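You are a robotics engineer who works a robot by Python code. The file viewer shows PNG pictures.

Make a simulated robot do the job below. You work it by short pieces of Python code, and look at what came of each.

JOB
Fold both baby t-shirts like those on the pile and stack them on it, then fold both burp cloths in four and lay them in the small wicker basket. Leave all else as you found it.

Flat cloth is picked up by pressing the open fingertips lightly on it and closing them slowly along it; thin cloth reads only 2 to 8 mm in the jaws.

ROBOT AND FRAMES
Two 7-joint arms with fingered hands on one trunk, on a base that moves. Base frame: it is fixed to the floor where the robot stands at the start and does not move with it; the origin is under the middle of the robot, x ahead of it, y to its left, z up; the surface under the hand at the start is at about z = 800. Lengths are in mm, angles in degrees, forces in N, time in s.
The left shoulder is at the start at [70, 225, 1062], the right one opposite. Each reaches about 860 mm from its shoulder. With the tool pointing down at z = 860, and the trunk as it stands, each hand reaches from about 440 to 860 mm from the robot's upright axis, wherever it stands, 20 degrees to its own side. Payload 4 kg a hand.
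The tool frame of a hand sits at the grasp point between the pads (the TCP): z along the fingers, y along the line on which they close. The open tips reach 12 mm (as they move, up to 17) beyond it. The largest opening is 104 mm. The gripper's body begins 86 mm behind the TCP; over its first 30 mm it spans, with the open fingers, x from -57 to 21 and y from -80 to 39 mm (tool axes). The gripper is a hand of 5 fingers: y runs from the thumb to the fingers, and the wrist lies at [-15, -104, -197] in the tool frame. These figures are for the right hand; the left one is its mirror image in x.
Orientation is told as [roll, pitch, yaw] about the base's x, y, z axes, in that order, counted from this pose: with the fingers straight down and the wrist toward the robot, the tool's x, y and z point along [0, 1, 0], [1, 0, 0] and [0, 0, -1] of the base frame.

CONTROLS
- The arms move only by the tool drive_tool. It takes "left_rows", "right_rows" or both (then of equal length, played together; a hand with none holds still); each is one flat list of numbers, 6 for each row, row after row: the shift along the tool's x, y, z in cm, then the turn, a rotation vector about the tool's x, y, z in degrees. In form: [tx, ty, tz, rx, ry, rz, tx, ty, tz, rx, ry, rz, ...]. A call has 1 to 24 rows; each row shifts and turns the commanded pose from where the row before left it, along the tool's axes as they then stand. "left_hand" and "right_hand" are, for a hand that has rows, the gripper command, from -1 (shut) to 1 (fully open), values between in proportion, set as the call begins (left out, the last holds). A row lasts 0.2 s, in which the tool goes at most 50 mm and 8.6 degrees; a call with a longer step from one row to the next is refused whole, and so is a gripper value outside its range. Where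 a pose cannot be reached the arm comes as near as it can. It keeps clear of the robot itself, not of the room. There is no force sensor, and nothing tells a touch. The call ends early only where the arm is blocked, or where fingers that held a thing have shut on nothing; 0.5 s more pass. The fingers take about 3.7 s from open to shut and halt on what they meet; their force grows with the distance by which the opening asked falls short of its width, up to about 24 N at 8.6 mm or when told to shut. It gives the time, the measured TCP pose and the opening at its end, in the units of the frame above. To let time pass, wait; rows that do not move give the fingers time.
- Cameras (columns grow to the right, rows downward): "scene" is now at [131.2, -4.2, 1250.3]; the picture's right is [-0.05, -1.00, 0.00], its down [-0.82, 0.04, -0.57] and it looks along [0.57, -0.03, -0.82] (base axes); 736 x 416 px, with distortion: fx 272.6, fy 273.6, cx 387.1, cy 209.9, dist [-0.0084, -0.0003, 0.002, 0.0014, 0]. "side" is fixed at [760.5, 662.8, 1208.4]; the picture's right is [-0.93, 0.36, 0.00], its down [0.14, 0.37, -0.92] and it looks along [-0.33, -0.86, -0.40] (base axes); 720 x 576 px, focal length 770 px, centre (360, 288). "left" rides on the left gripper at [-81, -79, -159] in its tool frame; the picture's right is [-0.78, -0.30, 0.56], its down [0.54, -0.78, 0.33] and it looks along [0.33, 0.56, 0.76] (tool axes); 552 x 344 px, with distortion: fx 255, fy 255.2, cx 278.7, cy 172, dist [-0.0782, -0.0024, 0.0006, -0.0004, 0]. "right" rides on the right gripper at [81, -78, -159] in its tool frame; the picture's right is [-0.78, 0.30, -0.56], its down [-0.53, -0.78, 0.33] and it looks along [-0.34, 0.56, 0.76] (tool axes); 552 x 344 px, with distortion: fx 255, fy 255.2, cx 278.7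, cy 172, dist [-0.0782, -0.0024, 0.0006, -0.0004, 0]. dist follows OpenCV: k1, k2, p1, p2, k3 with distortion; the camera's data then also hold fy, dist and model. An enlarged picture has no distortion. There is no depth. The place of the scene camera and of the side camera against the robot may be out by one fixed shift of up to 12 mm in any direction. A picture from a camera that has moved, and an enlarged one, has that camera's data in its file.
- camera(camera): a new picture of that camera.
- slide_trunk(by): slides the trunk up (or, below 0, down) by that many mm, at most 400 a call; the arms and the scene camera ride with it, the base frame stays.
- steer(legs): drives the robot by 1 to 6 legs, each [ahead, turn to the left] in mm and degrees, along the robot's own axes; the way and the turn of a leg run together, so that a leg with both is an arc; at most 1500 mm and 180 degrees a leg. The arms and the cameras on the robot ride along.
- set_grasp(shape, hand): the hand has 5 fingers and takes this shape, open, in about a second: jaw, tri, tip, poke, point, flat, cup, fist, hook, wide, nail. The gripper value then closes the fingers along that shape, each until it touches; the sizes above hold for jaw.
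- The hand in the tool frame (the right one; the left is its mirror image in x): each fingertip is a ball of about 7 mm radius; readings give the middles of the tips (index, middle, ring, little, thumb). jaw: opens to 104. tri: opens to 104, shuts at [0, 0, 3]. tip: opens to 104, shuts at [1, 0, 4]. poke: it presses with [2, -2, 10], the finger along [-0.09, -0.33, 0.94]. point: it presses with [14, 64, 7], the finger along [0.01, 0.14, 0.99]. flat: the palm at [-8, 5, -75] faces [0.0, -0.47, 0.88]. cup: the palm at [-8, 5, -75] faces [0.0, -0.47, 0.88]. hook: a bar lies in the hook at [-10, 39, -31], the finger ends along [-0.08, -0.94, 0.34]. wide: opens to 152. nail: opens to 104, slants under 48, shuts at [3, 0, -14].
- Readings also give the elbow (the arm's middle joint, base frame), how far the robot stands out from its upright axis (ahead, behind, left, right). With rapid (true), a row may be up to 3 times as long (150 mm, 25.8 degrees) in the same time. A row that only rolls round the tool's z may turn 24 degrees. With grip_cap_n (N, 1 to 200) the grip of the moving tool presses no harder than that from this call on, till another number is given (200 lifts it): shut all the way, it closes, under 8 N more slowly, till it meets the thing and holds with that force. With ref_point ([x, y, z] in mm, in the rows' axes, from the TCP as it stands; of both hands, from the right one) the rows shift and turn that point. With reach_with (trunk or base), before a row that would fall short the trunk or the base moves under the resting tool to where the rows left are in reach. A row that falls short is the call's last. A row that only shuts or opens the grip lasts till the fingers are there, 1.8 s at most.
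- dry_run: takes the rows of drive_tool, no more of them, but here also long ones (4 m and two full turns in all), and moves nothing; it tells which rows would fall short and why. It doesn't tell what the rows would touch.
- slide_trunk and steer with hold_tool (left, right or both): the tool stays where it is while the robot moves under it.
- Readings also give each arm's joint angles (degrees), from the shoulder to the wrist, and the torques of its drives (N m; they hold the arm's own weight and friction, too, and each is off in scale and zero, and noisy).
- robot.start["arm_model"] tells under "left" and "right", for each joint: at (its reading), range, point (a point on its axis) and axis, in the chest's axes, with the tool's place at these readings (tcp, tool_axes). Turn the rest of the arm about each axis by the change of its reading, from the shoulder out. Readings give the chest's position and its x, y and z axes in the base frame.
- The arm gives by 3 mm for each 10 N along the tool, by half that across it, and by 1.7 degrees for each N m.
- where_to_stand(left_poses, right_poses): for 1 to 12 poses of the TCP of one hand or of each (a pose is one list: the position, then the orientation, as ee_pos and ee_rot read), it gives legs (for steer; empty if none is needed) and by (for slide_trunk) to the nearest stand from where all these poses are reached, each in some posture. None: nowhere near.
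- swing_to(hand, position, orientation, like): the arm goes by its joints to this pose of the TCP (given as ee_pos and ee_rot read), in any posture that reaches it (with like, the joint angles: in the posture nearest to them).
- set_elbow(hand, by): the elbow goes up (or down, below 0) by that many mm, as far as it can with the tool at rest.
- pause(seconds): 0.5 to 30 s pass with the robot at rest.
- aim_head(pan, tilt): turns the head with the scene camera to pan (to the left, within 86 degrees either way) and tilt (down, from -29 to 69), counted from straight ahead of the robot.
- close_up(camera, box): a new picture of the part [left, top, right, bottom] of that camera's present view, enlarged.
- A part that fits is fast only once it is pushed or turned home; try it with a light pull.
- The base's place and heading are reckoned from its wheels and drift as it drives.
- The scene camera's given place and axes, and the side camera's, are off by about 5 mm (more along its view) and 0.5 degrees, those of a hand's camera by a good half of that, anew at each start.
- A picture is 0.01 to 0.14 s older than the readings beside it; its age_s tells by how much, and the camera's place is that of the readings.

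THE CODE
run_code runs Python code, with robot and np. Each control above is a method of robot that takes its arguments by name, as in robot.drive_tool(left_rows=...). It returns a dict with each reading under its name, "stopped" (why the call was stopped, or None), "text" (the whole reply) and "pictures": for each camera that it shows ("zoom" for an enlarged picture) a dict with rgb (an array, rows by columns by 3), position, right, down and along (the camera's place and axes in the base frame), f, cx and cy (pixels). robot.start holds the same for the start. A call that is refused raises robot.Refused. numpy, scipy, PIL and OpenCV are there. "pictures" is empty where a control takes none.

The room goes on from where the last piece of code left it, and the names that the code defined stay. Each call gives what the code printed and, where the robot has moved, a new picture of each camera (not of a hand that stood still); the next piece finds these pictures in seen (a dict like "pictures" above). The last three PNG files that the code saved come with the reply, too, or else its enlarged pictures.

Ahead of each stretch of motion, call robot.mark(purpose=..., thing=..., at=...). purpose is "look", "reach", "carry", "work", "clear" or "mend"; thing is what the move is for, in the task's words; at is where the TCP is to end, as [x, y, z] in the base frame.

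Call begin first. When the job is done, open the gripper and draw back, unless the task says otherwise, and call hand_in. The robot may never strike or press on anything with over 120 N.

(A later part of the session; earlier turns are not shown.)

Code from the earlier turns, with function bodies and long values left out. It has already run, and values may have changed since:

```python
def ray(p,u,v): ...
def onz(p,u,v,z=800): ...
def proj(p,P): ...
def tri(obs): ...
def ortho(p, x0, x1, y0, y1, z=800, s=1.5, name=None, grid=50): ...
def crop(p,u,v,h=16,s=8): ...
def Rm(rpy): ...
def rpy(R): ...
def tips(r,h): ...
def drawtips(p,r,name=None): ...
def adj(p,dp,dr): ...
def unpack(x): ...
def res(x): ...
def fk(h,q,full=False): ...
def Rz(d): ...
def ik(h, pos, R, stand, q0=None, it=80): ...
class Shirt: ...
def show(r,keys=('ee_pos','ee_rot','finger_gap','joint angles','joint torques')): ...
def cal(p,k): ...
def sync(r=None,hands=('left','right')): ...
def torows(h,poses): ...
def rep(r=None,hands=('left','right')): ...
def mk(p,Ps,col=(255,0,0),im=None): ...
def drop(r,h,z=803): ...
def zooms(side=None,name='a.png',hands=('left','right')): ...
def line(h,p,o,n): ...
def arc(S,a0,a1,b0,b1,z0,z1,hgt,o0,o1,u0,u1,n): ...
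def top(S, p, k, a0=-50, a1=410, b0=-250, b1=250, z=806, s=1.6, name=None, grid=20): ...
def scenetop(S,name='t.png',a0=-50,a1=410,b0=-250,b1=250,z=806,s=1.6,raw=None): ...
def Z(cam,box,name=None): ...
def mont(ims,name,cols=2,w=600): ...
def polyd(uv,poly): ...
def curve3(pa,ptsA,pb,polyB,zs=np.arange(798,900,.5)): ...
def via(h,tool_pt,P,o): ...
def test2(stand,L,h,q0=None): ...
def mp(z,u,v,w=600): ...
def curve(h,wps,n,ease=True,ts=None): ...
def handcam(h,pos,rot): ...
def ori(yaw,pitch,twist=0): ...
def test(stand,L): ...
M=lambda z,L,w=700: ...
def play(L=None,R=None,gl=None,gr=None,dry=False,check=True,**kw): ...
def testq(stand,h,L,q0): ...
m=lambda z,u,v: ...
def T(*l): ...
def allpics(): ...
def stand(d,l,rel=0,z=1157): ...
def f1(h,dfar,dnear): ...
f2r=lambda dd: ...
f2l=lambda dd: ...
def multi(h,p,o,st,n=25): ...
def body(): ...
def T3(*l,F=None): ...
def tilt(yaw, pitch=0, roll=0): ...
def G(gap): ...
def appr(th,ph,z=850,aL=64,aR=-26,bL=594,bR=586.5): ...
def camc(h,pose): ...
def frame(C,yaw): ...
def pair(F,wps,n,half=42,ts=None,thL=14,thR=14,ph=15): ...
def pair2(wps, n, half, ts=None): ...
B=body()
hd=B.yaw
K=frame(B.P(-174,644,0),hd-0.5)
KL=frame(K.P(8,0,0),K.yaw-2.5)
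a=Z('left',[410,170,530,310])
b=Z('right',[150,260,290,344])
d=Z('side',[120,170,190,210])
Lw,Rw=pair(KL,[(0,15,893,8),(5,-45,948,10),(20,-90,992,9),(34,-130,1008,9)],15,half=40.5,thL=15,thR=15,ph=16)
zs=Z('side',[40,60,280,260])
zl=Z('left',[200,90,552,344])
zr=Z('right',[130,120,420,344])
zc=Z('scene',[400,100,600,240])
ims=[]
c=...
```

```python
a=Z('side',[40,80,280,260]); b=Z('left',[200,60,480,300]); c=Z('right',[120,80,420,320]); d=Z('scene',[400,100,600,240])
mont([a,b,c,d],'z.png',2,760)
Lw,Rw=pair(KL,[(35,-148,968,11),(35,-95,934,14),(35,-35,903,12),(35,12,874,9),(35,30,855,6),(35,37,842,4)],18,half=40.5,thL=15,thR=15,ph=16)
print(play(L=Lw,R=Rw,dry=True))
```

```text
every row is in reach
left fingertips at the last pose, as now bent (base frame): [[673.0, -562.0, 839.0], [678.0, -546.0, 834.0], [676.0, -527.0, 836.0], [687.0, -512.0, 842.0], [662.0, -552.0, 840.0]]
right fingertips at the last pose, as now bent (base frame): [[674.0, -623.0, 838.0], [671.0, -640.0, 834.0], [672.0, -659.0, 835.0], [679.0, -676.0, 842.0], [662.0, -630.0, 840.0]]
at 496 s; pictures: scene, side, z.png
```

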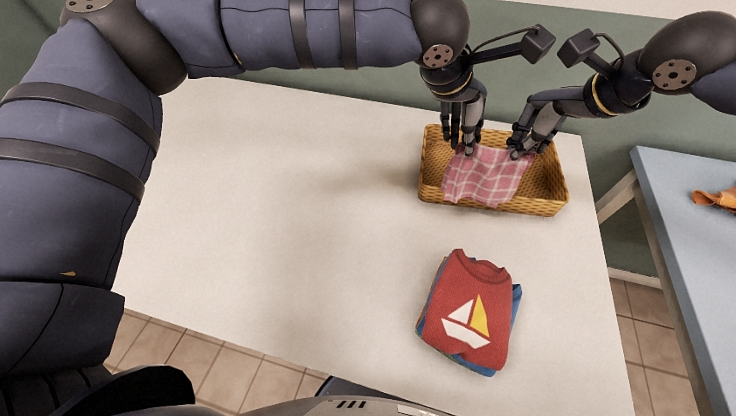

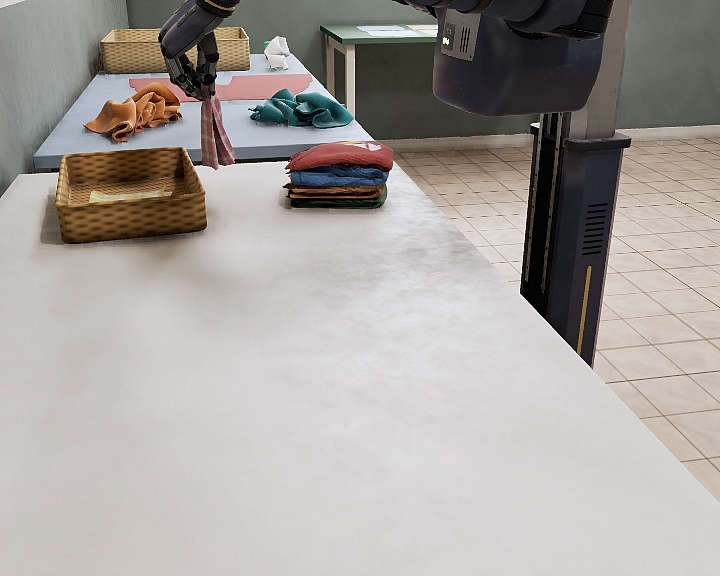

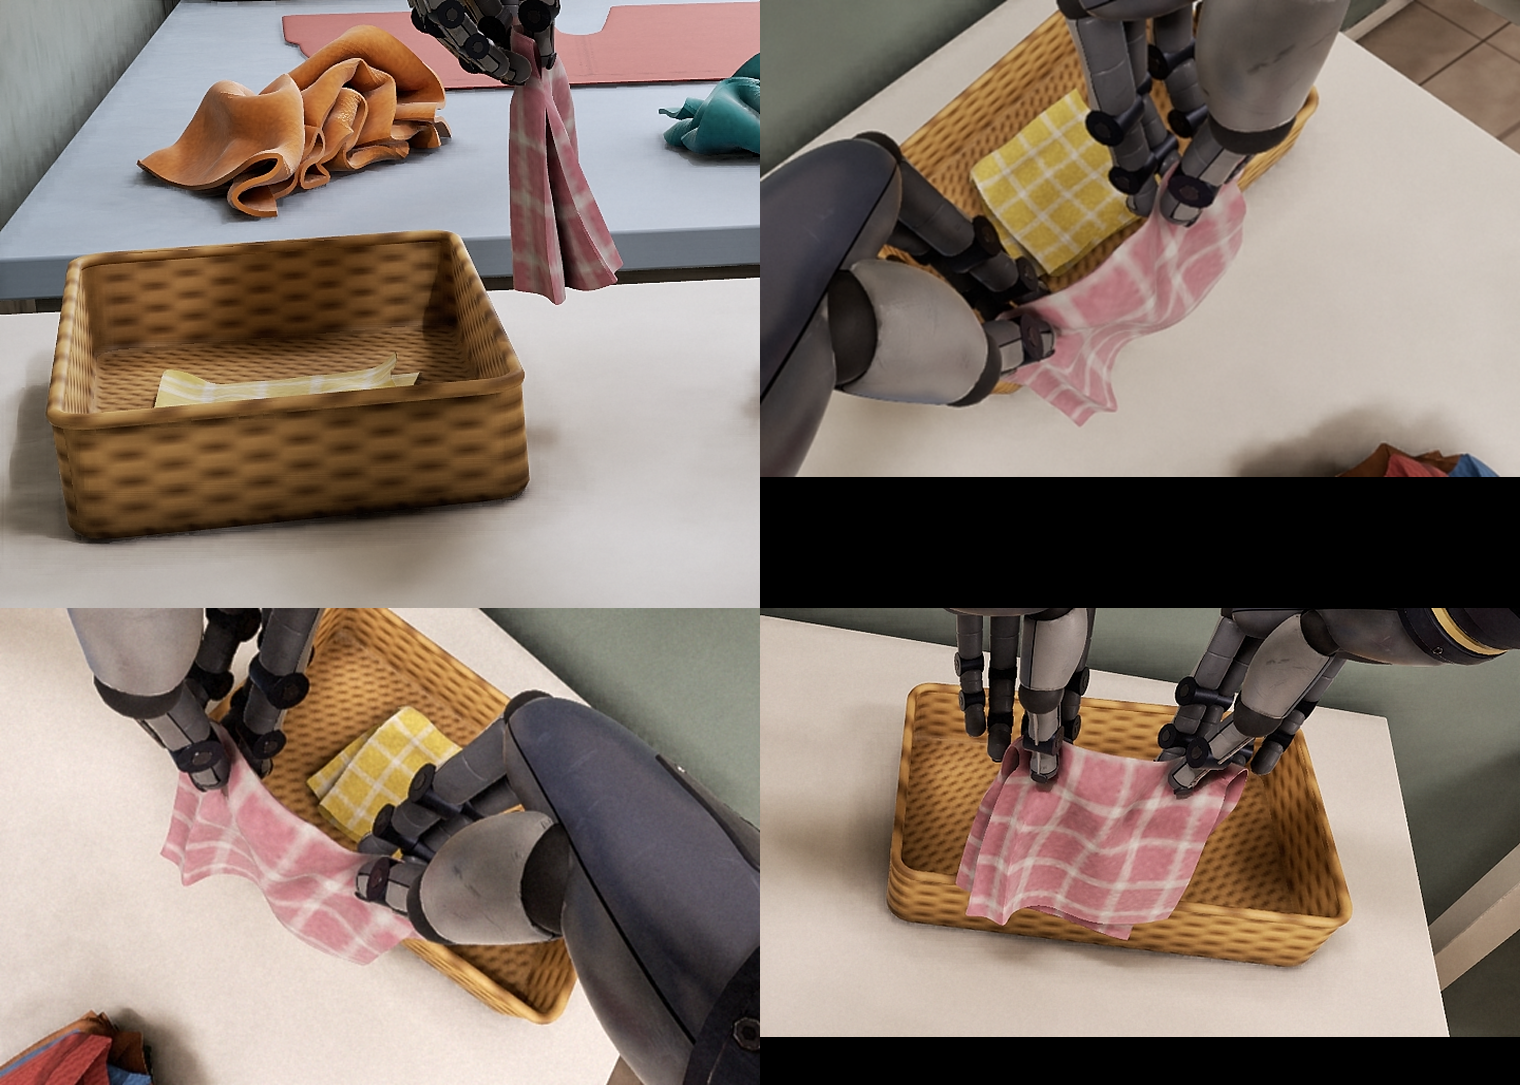

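```python
robot.mark(purpose='carry',thing='pink burp cloth',at=[float(v) for v in KL.P(35,37,842)])
r=play(L=Lw,R=Rw)
rep()
a=Z('side',[40,100,280,280]); b=Z('left',[200,90,552,344]); c=Z('right',[30,90,380,344]); d=Z('scene',[400,100,600,240])
mont([a,b,c,d],'z.png',2,760)
```

```text
t 500.4 stopped None chest [-12.5, -457.2, 1154.6]
left [672.2, -553.4, 843.2] [-16.1, 4.2, -18.3] err [ 0.2 -1.1  1.2] gap 0.0
   tips [[-6.9, 4.6, 5.4], [11.2, 3.3, 5.4], [27.0, -3.7, -0.9], [42.4, 0.9, -11.1], [-1.0, -10.3, 4.1]] low z [832.6 827.7 829.9 835.  833.3]
   q [79.8, 0.2, -94.9, 45.3, 81.2, -43.6, 36.3] tau [20.88, 0.22, 4.93, -0.64, -0.63, 0.36, -0.13]
right [668.0, -631.9, 842.8] [16.1, 3.8, 11.8] err [0.5 1.3 0.8] gap 0.0
   tips [[6.9, 7.7, 6.8], [-9.6, 2.3, 6.2], [-27.7, -0.3, -0.4], [-43.6, 2.2, -12.1], [3.0, -5.2, 2.7]] low z [830.7 827.  828.5 835.2 834.4]
   q [86.1, 35.7, -105.8, 68.9, -85.4, 35.6, -153.8] tau [18.03, 2.18, 6.48, -2.01, -0.59, -0.46, -0.22]
at 500 s; pictures: scene, right, left, side, z.png
```

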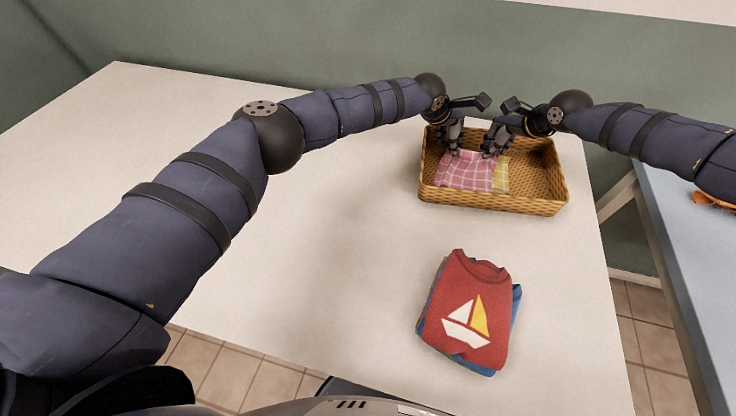

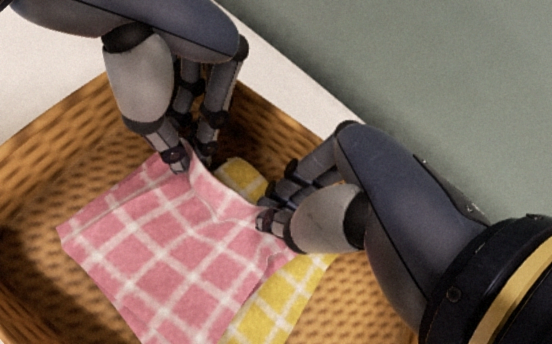

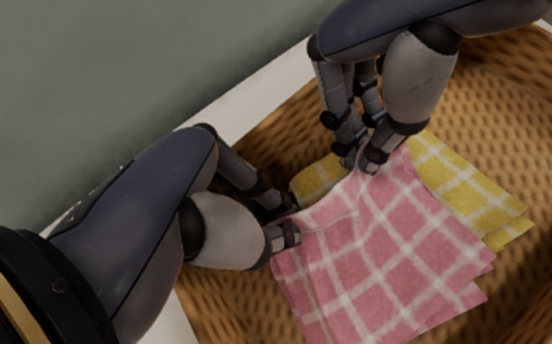

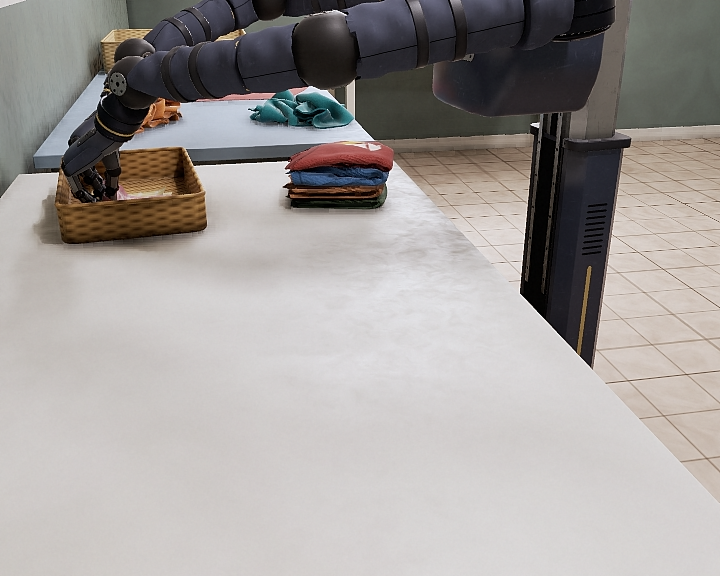

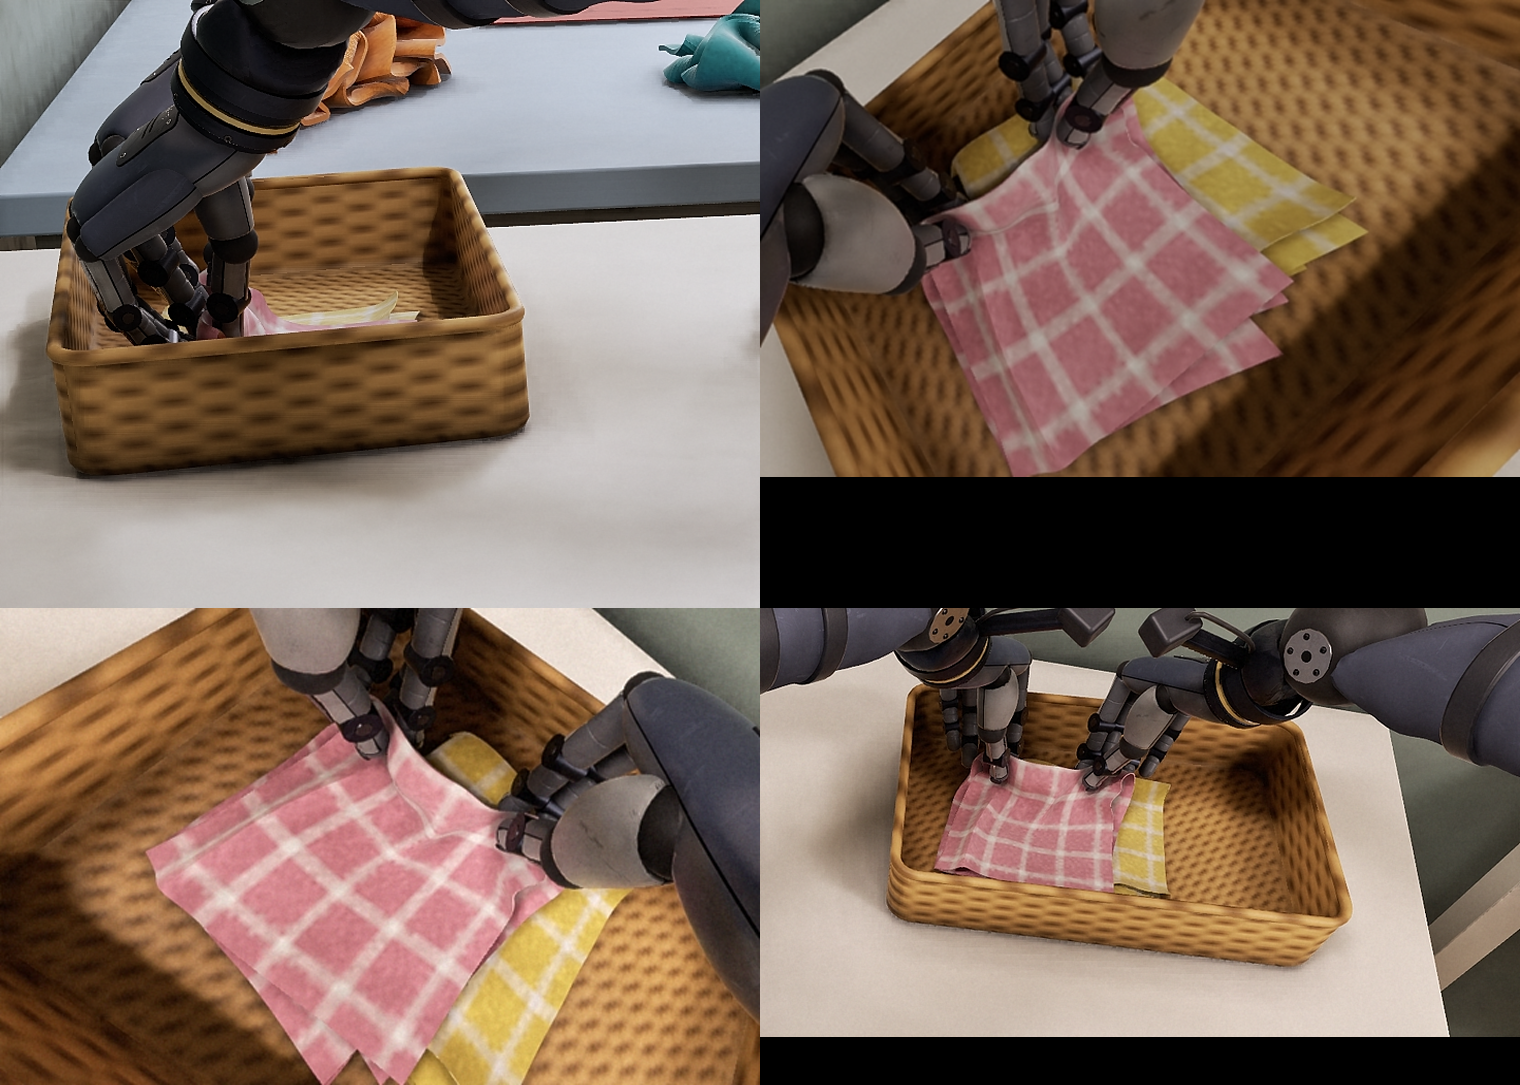

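```python
zl=Z('left',[250,100,552,344]); zr=Z('right',[30,100,332,344])
try:
    top(KL,zl,'left',-110,160,-130,110,820,4,'tl.png')
    top(KL,zr,'right',-110,160,-130,110,820,4,'tr.png')
except Exception as e:
    print(e)
```

```text
at 500 s; pictures: tl.png, tr.png
```

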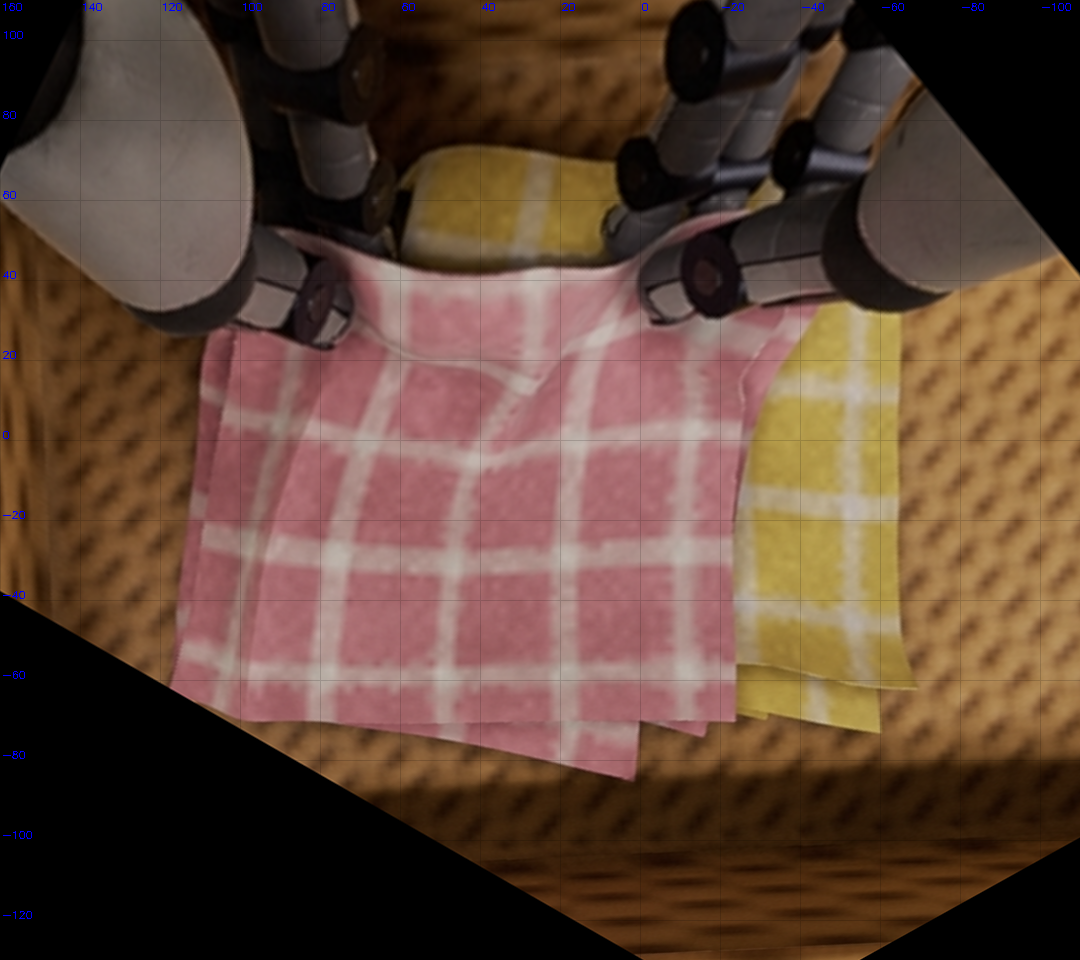

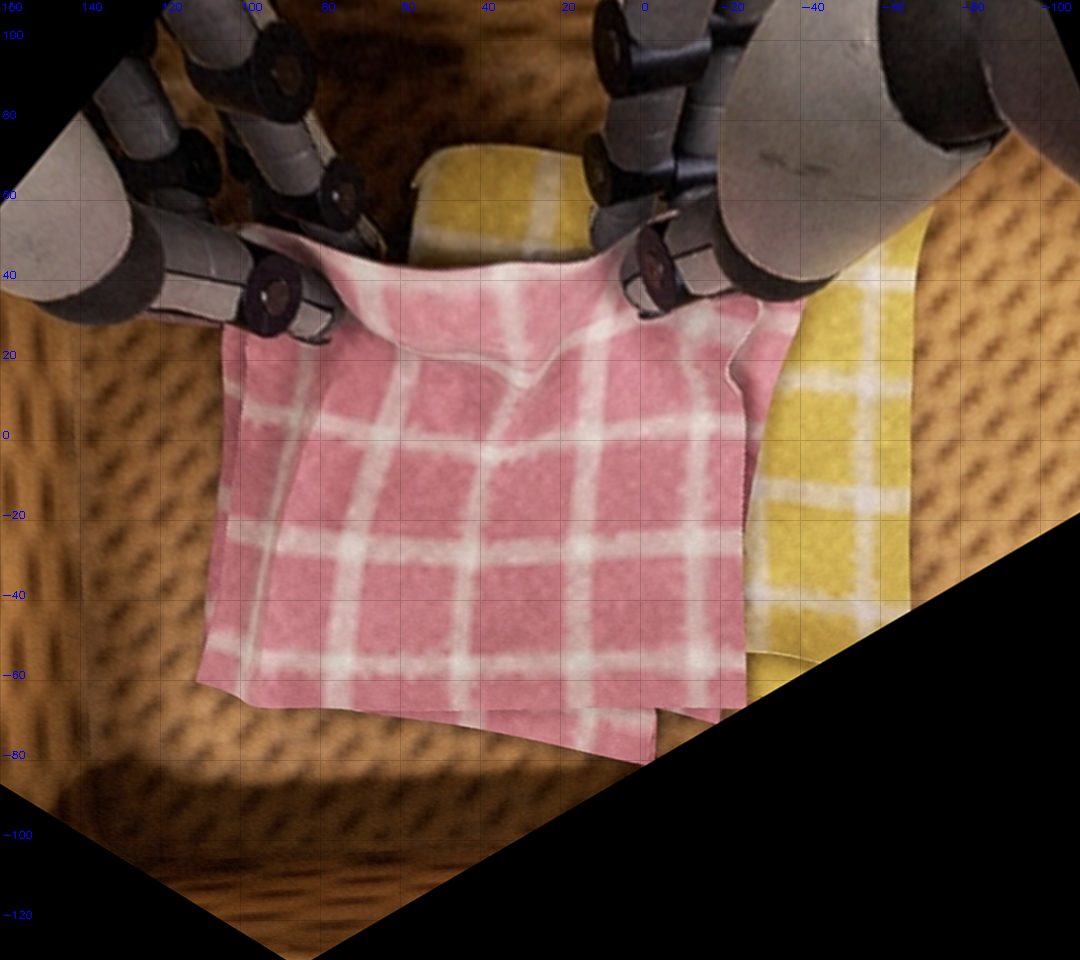

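```python
robot.mark(purpose='clear',thing='pink burp cloth',at=[float(v) for v in KL.P(35,25,915)])
Lw,Rw=pair(KL,[(35,38,844,3)],5,half=40.5,thL=15,thR=15,ph=16)
r=play(L=Lw,R=Rw,gl=20,gr=20)
rep()
Lw,Rw=pair(KL,[(35,40,870,3),(35,32,915,3)],6,half=42,thL=15,thR=15,ph=16)
r=play(L=Lw,R=Rw)
rep()
a=Z('side',[40,100,280,280]); b=Z('left',[200,90,552,344]); c=Z('right',[30,90,380,344]); d=Z('scene',[400,100,600,240])
mont([a,b,c,d],'z.png',2,760)
```

```text
t 502.2 stopped None chest [-12.6, -457.0, 1154.6]
left [673.5, -553.5, 844.4] [-16.1, 3.1, -18.3] err [ 0.5 -1.1  0.4] gap 21.7
   tips [[-5.5, 17.2, 3.7], [11.4, 17.0, 3.6], [28.5, 18.5, -0.8], [42.3, 21.1, -11.4], [0.0, -17.9, 3.1]] low z [834.4 829.9 829.3 835.5 835.4]
   q [79.8, 0.7, -95.1, 46.4, 80.1, -42.6, 37.4] tau [20.83, -1.63, 5.55, 0.01, -0.1, 0.67, -0.03]
right [669.5, -632.8, 844.2] [15.9, 2.9, 11.7] err [1.  0.5 0.2] gap 20.1
   tips [[5.5, 16.9, 3.4], [-10.4, 16.5, 3.7], [-26.9, 16.9, -0.7], [-43.0, 19.8, -12.0], [-0.5, -17.8, 3.3]] low z [834.6 830.  829.7 836.  834.8]
   q [86.2, 36.1, -106.0, 69.5, -86.4, 34.6, -153.1] tau [18.52, -0.04, 7.37, -0.6, -0.1, -0.75, -0.03]
t 503.9 stopped None chest [-12.6, -457.0, 1152.5]
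left [667.3, -551.9, 915.5] [-16.1, 3.1, -18.3] err [ 0.2 -1.3  0.5] gap 21.7
   tips [[-5.5, 17.2, 3.7], [11.4, 17.0, 3.6], [28.5, 18.5, -0.8], [42.3, 21.1, -11.4], [0.0, -17.9, 3.1]] low z [905.5 901.  900.4 906.6 906.5]
   q [87.2, 4.1, -94.3, 54.4, 81.7, -48.5, 41.9] tau [20.7, -1.06, 6.52, -0.16, -0.11, 0.65, -0.06]
right [662.8, -634.1, 914.9] [15.9, 2.8, 11.7] err [ 0.4  0.3 -0.1] gap 20.1
   tips [[5.5, 16.9, 3.4], [-10.4, 16.5, 3.7], [-26.9, 16.9, -0.7], [-43.0, 19.8, -12.0], [-0.5, -17.8, 3.3]] low z [905.3 900.7 900.4 906.7 905.5]
   q [94.8, 39.1, -106.8, 75.4, -84.4, 40.5, -150.4] tau [18.15, -0.67, 8.1, -1.14, -0.02, -0.65, -0.13]
at 504 s; pictures: scene, right, left, side, z.png
```

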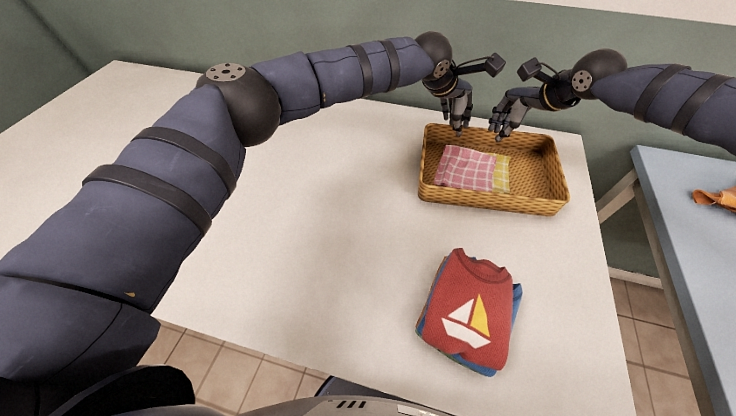

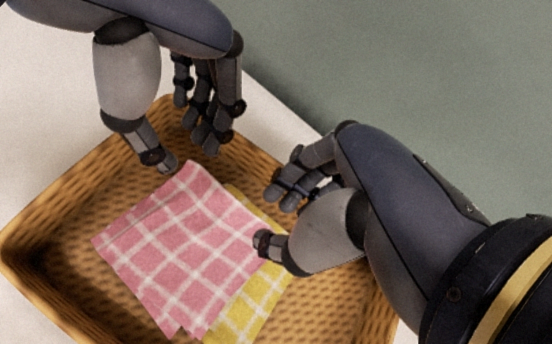

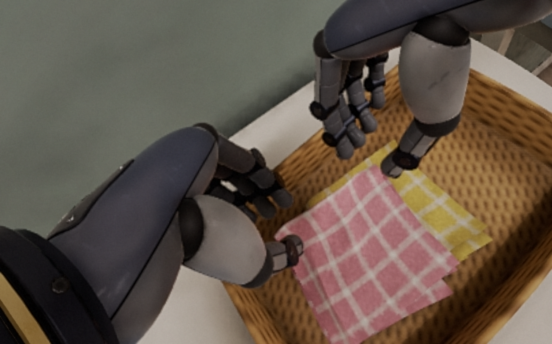

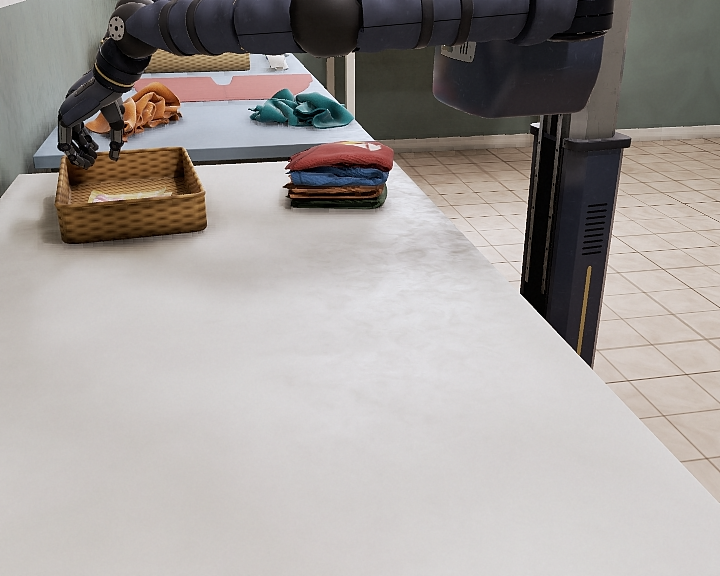

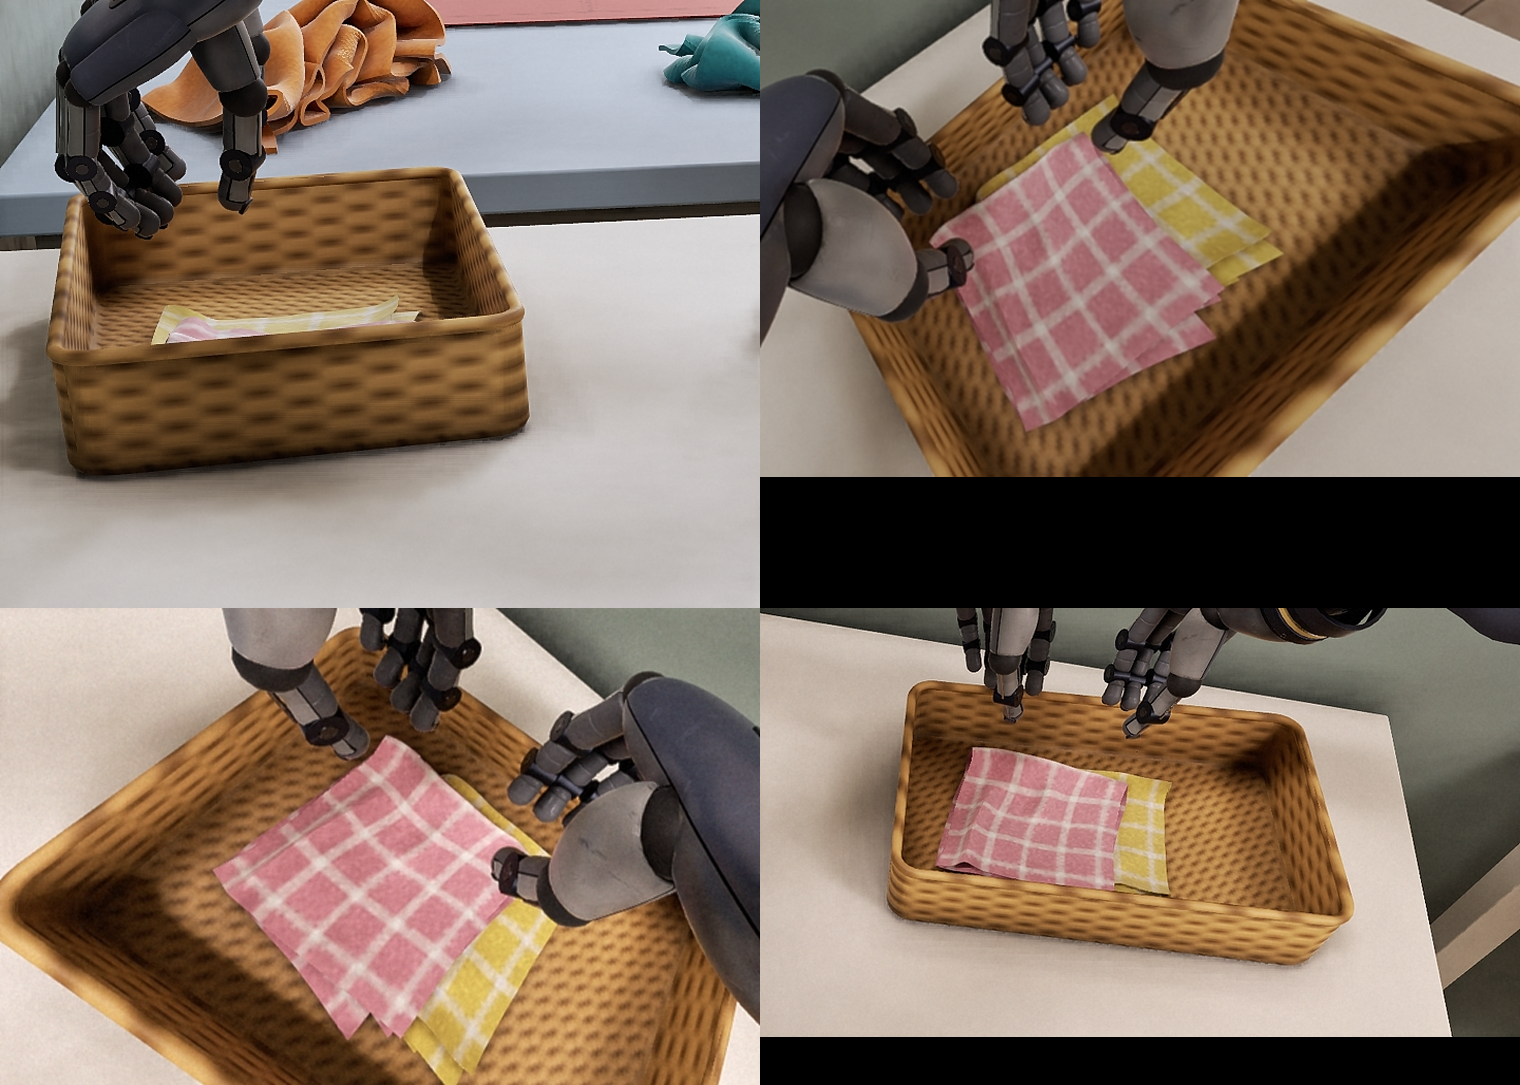

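```python
zr=Z('right',[30,100,332,344])
top(KL,zr,'right',-110,160,-130,110,820,3,'tr.png')
robot.mark(purpose='clear',thing='small wicker basket',at=[float(v) for v in B.P(-200,500,1030)])
Lw=curve('left',[(KL.P(95,0,965),tilt(KL.yaw-13,3,-10)),(B.P(60,520,1030),ori(hd-10,0,0))],10)
Rw=curve('right',[(KL.P(-25,0,965),tilt(KL.yaw+13,3,10)),(B.P(-230,500,1030),ori(hd+5,0,0))],len(Lw))
print(len(Lw),len(Rw),play(L=Lw,R=Rw,dry=True))
print(B.P(60,520,1030),B.P(-230,500,1030))
```

```text
10 10 every row is in reach
left fingertips at the last pose, as now bent (base frame): [[523.0, -409.0, 1026.0], [526.0, -392.0, 1026.0], [530.0, -376.0, 1030.0], [535.0, -362.0, 1042.0], [490.0, -397.0, 1027.0]]
right fingertips at the last pose, as now bent (base frame): [[503.0, -681.0, 1026.0], [504.0, -698.0, 1026.0], [506.0, -714.0, 1030.0], [510.0, -730.0, 1043.0], [469.0, -690.0, 1027.0]]
[ 507.60627107 -399.21550428 1030.        ] [ 486.594104   -689.14392447 1030.        ]
at 504 s; pictures: scene, side, tr.png
```

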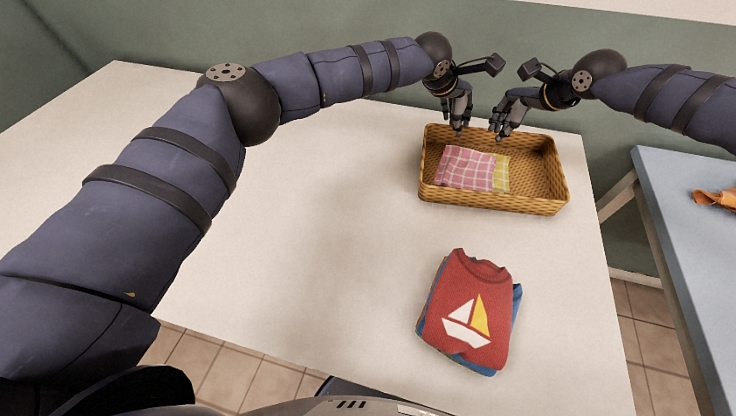

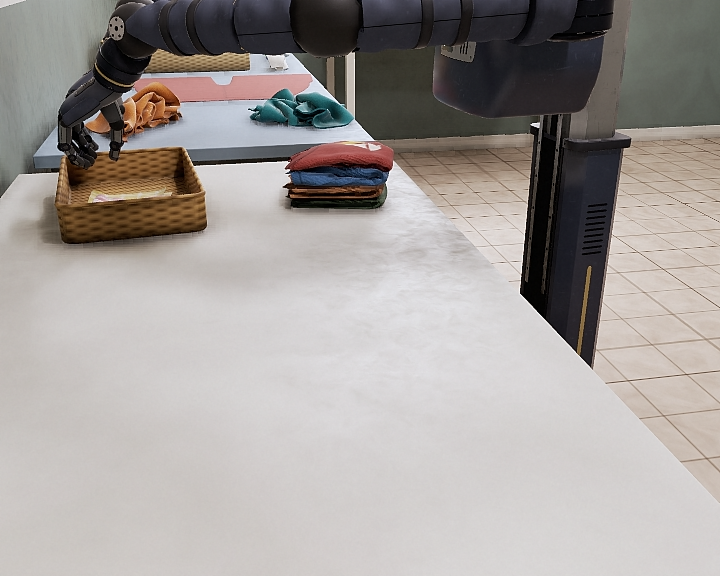

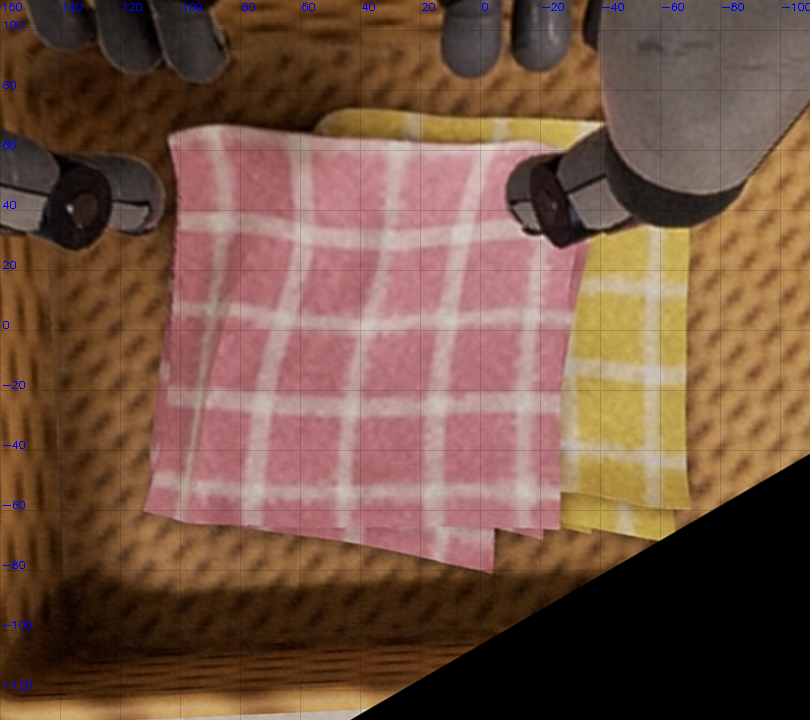

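```python
r=play(L=Lw,R=Rw,gl=104,gr=104)
rep()
a=Z('side',[260,120,420,230]); b=Z('side',[40,120,240,260]); c=Z('scene',[390,230,560,390]); d=Z('scene',[400,100,600,240])
mont([a,b,c,d],'z.png',2,760)
```

```text
t 506.4 stopped None chest [-12.8, -456.8, 1153.4]
left [506.9, -399.5, 1030.0] [0.0, -0.2, -10.2] err [-0.7 -0.3  0. ] gap 103.0
   tips [[-5.9, 56.9, 2.4], [10.6, 59.3, 4.2], [28.1, 59.4, -0.1], [42.4, 55.9, -18.5], [-0.3, -59.6, 0.8]] low z [1020.8 1019.  1023.3 1041.7 1022. ]
   q [111.5, 33.7, -101.1, 114.6, 70.5, -72.1, 76.3] tau [15.99, -1.57, 6.97, -2.07, -0.79, 0.12, -0.04]
right [486.0, -688.0, 1030.5] [-0.1, -0.2, 4.8] err [-0.6  1.1  0.5] gap 95.4
   tips [[6.0, 58.7, 3.6], [-10.9, 58.9, 4.8], [-27.5, 60.5, -0.5], [-44.1, 57.9, -18.3], [0.7, -59.4, 2.1]] low z [1020.1 1018.9 1024.3 1042.1 1021.2]
   q [121.3, 62.1, -111.7, 124.0, -106.7, 66.9, -118.9] tau [11.25, -4.25, 7.16, -1.71, -0.82, -0.49, -0.02]
at 509 s; pictures: scene, right, left, side, z.png
```

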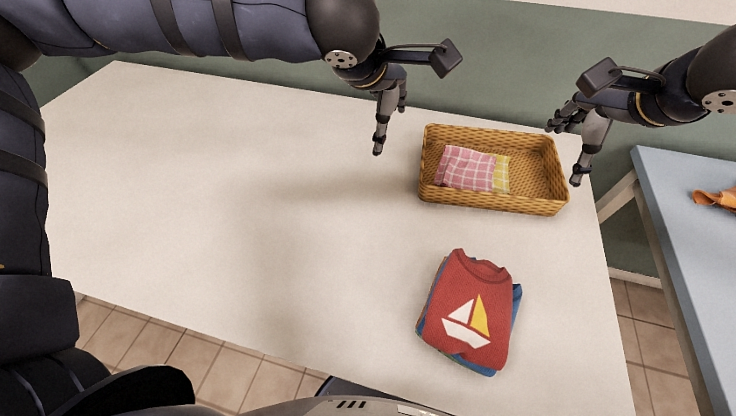

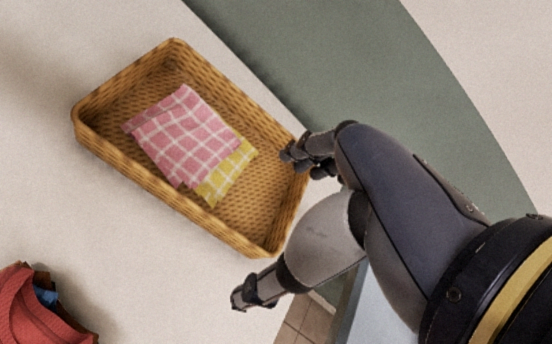

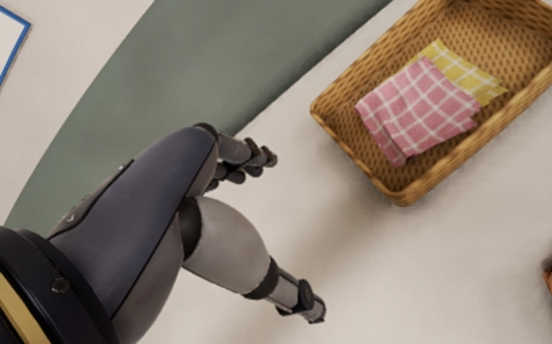

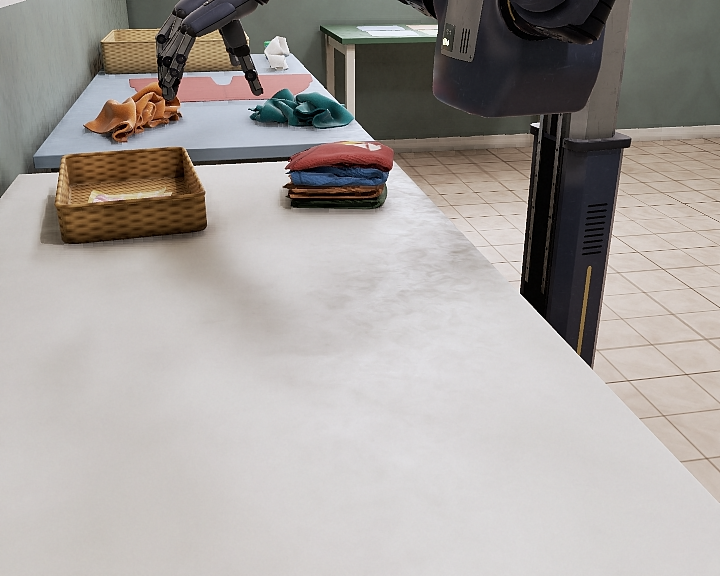

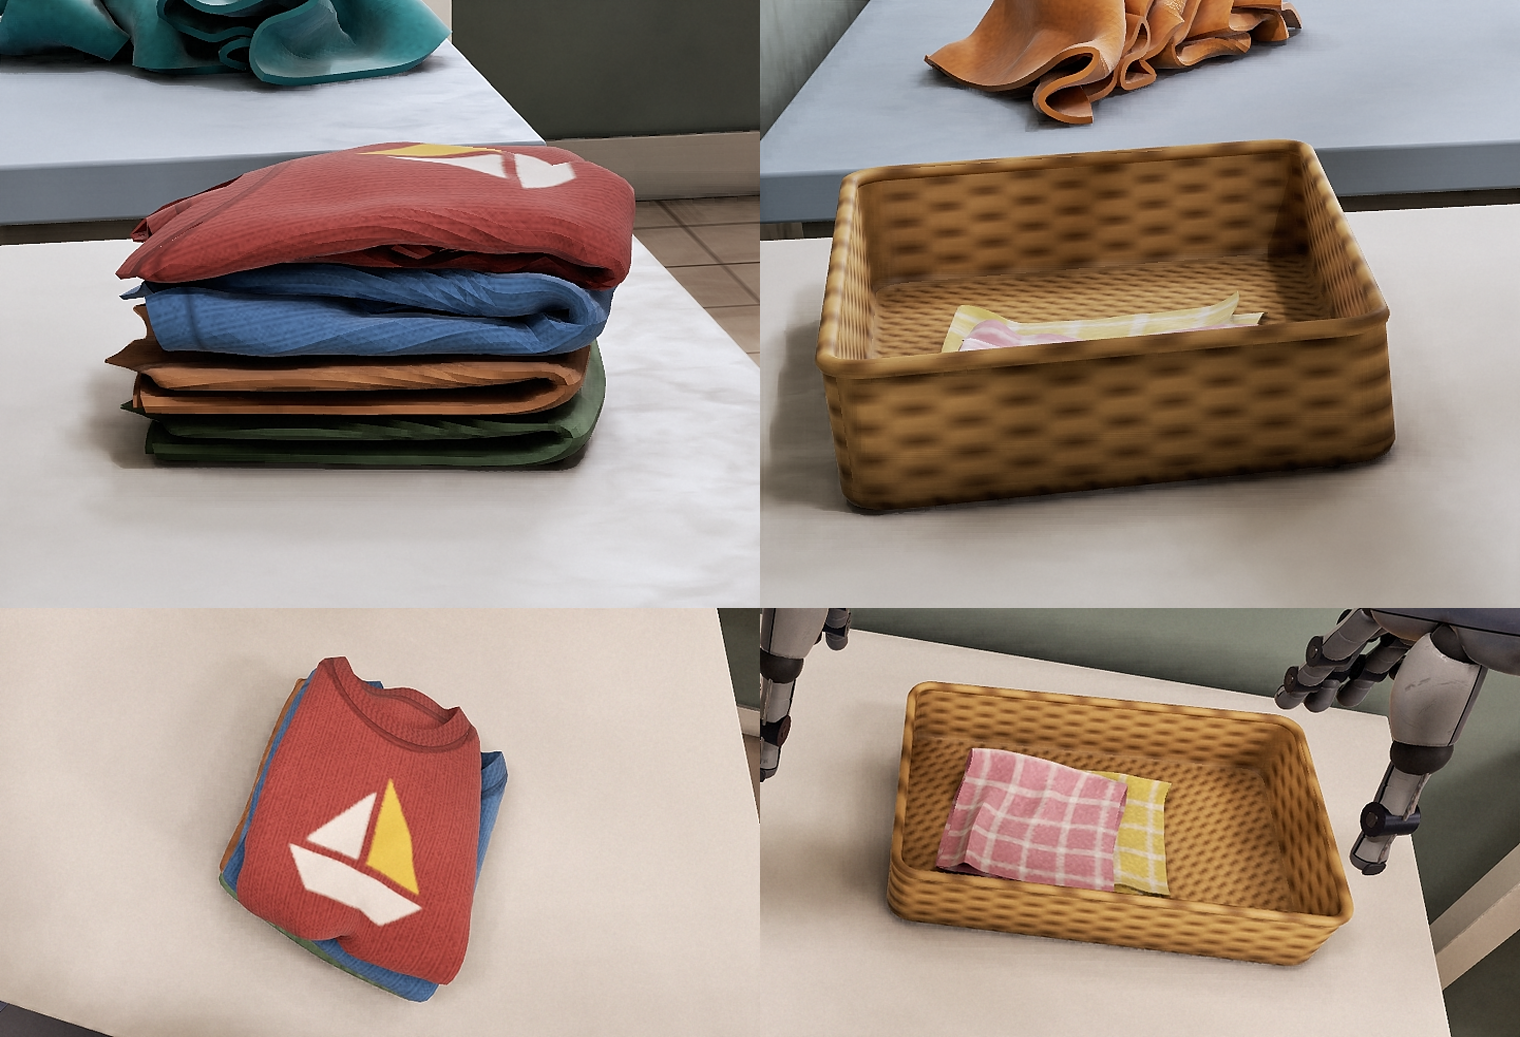

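```python
s0=robot.start['pictures']['side']['rgb']; s1=robot.camera(camera='side')['pictures']['side']['rgb']
mont([s0[:300,:460],s1[:300,:460]],'cmp.png',1,1100)
```

```text
at 511 s; pictures: cmp.png
```

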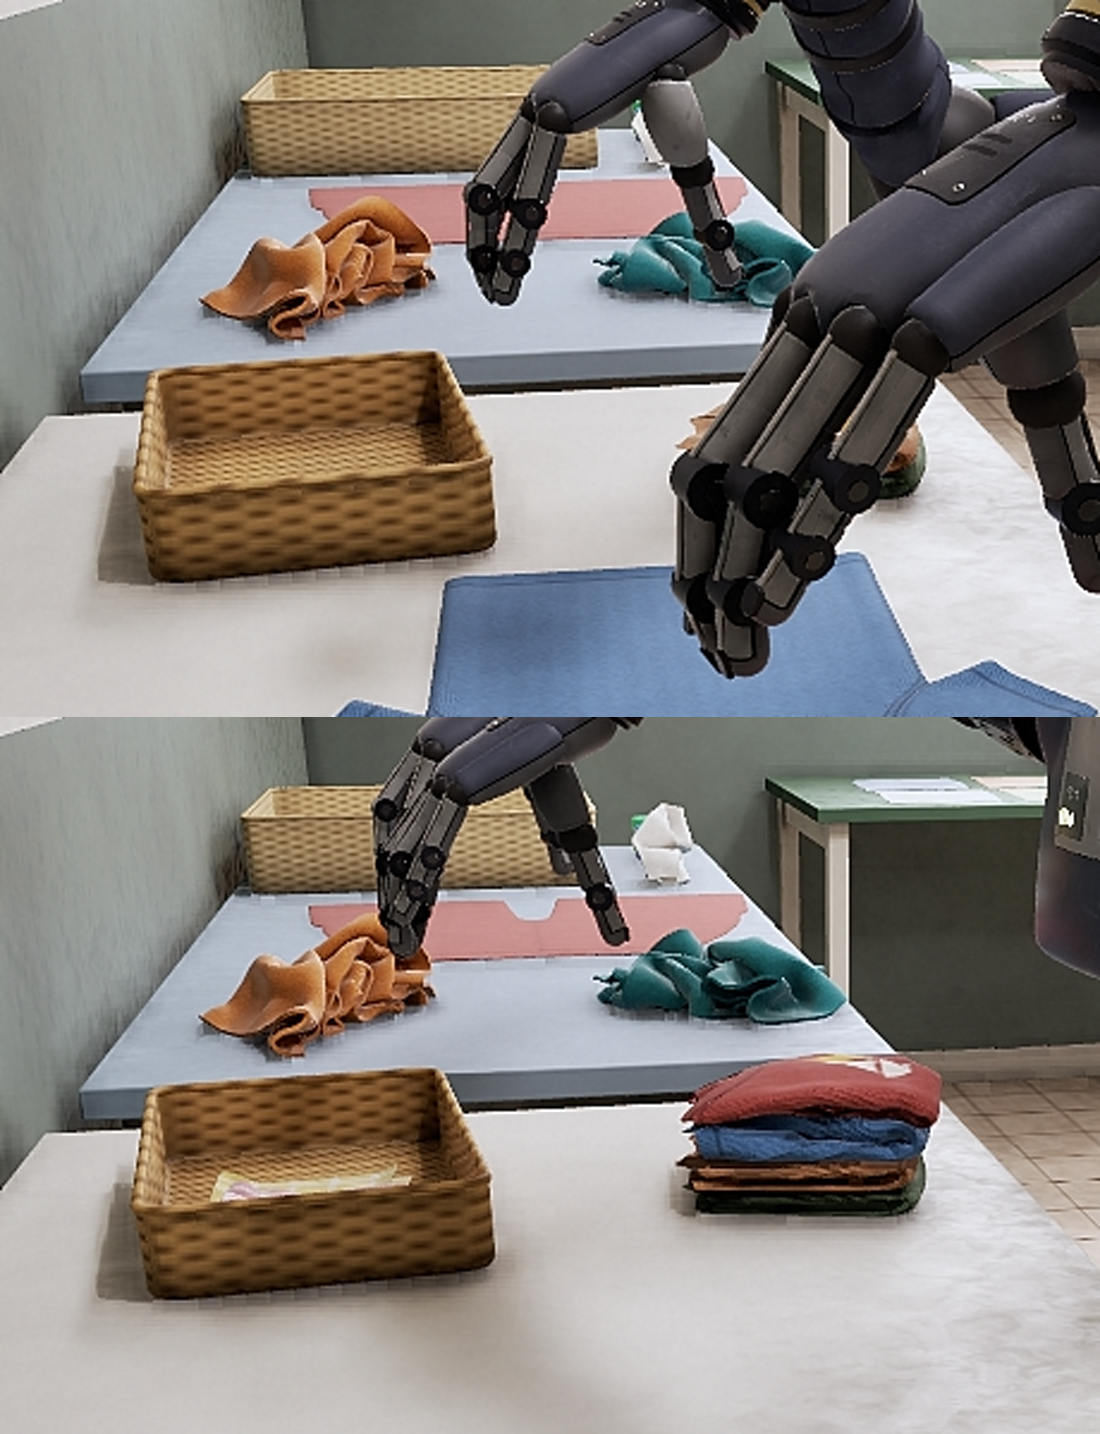

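Request:
hand_in()

```text
Handed in.
```

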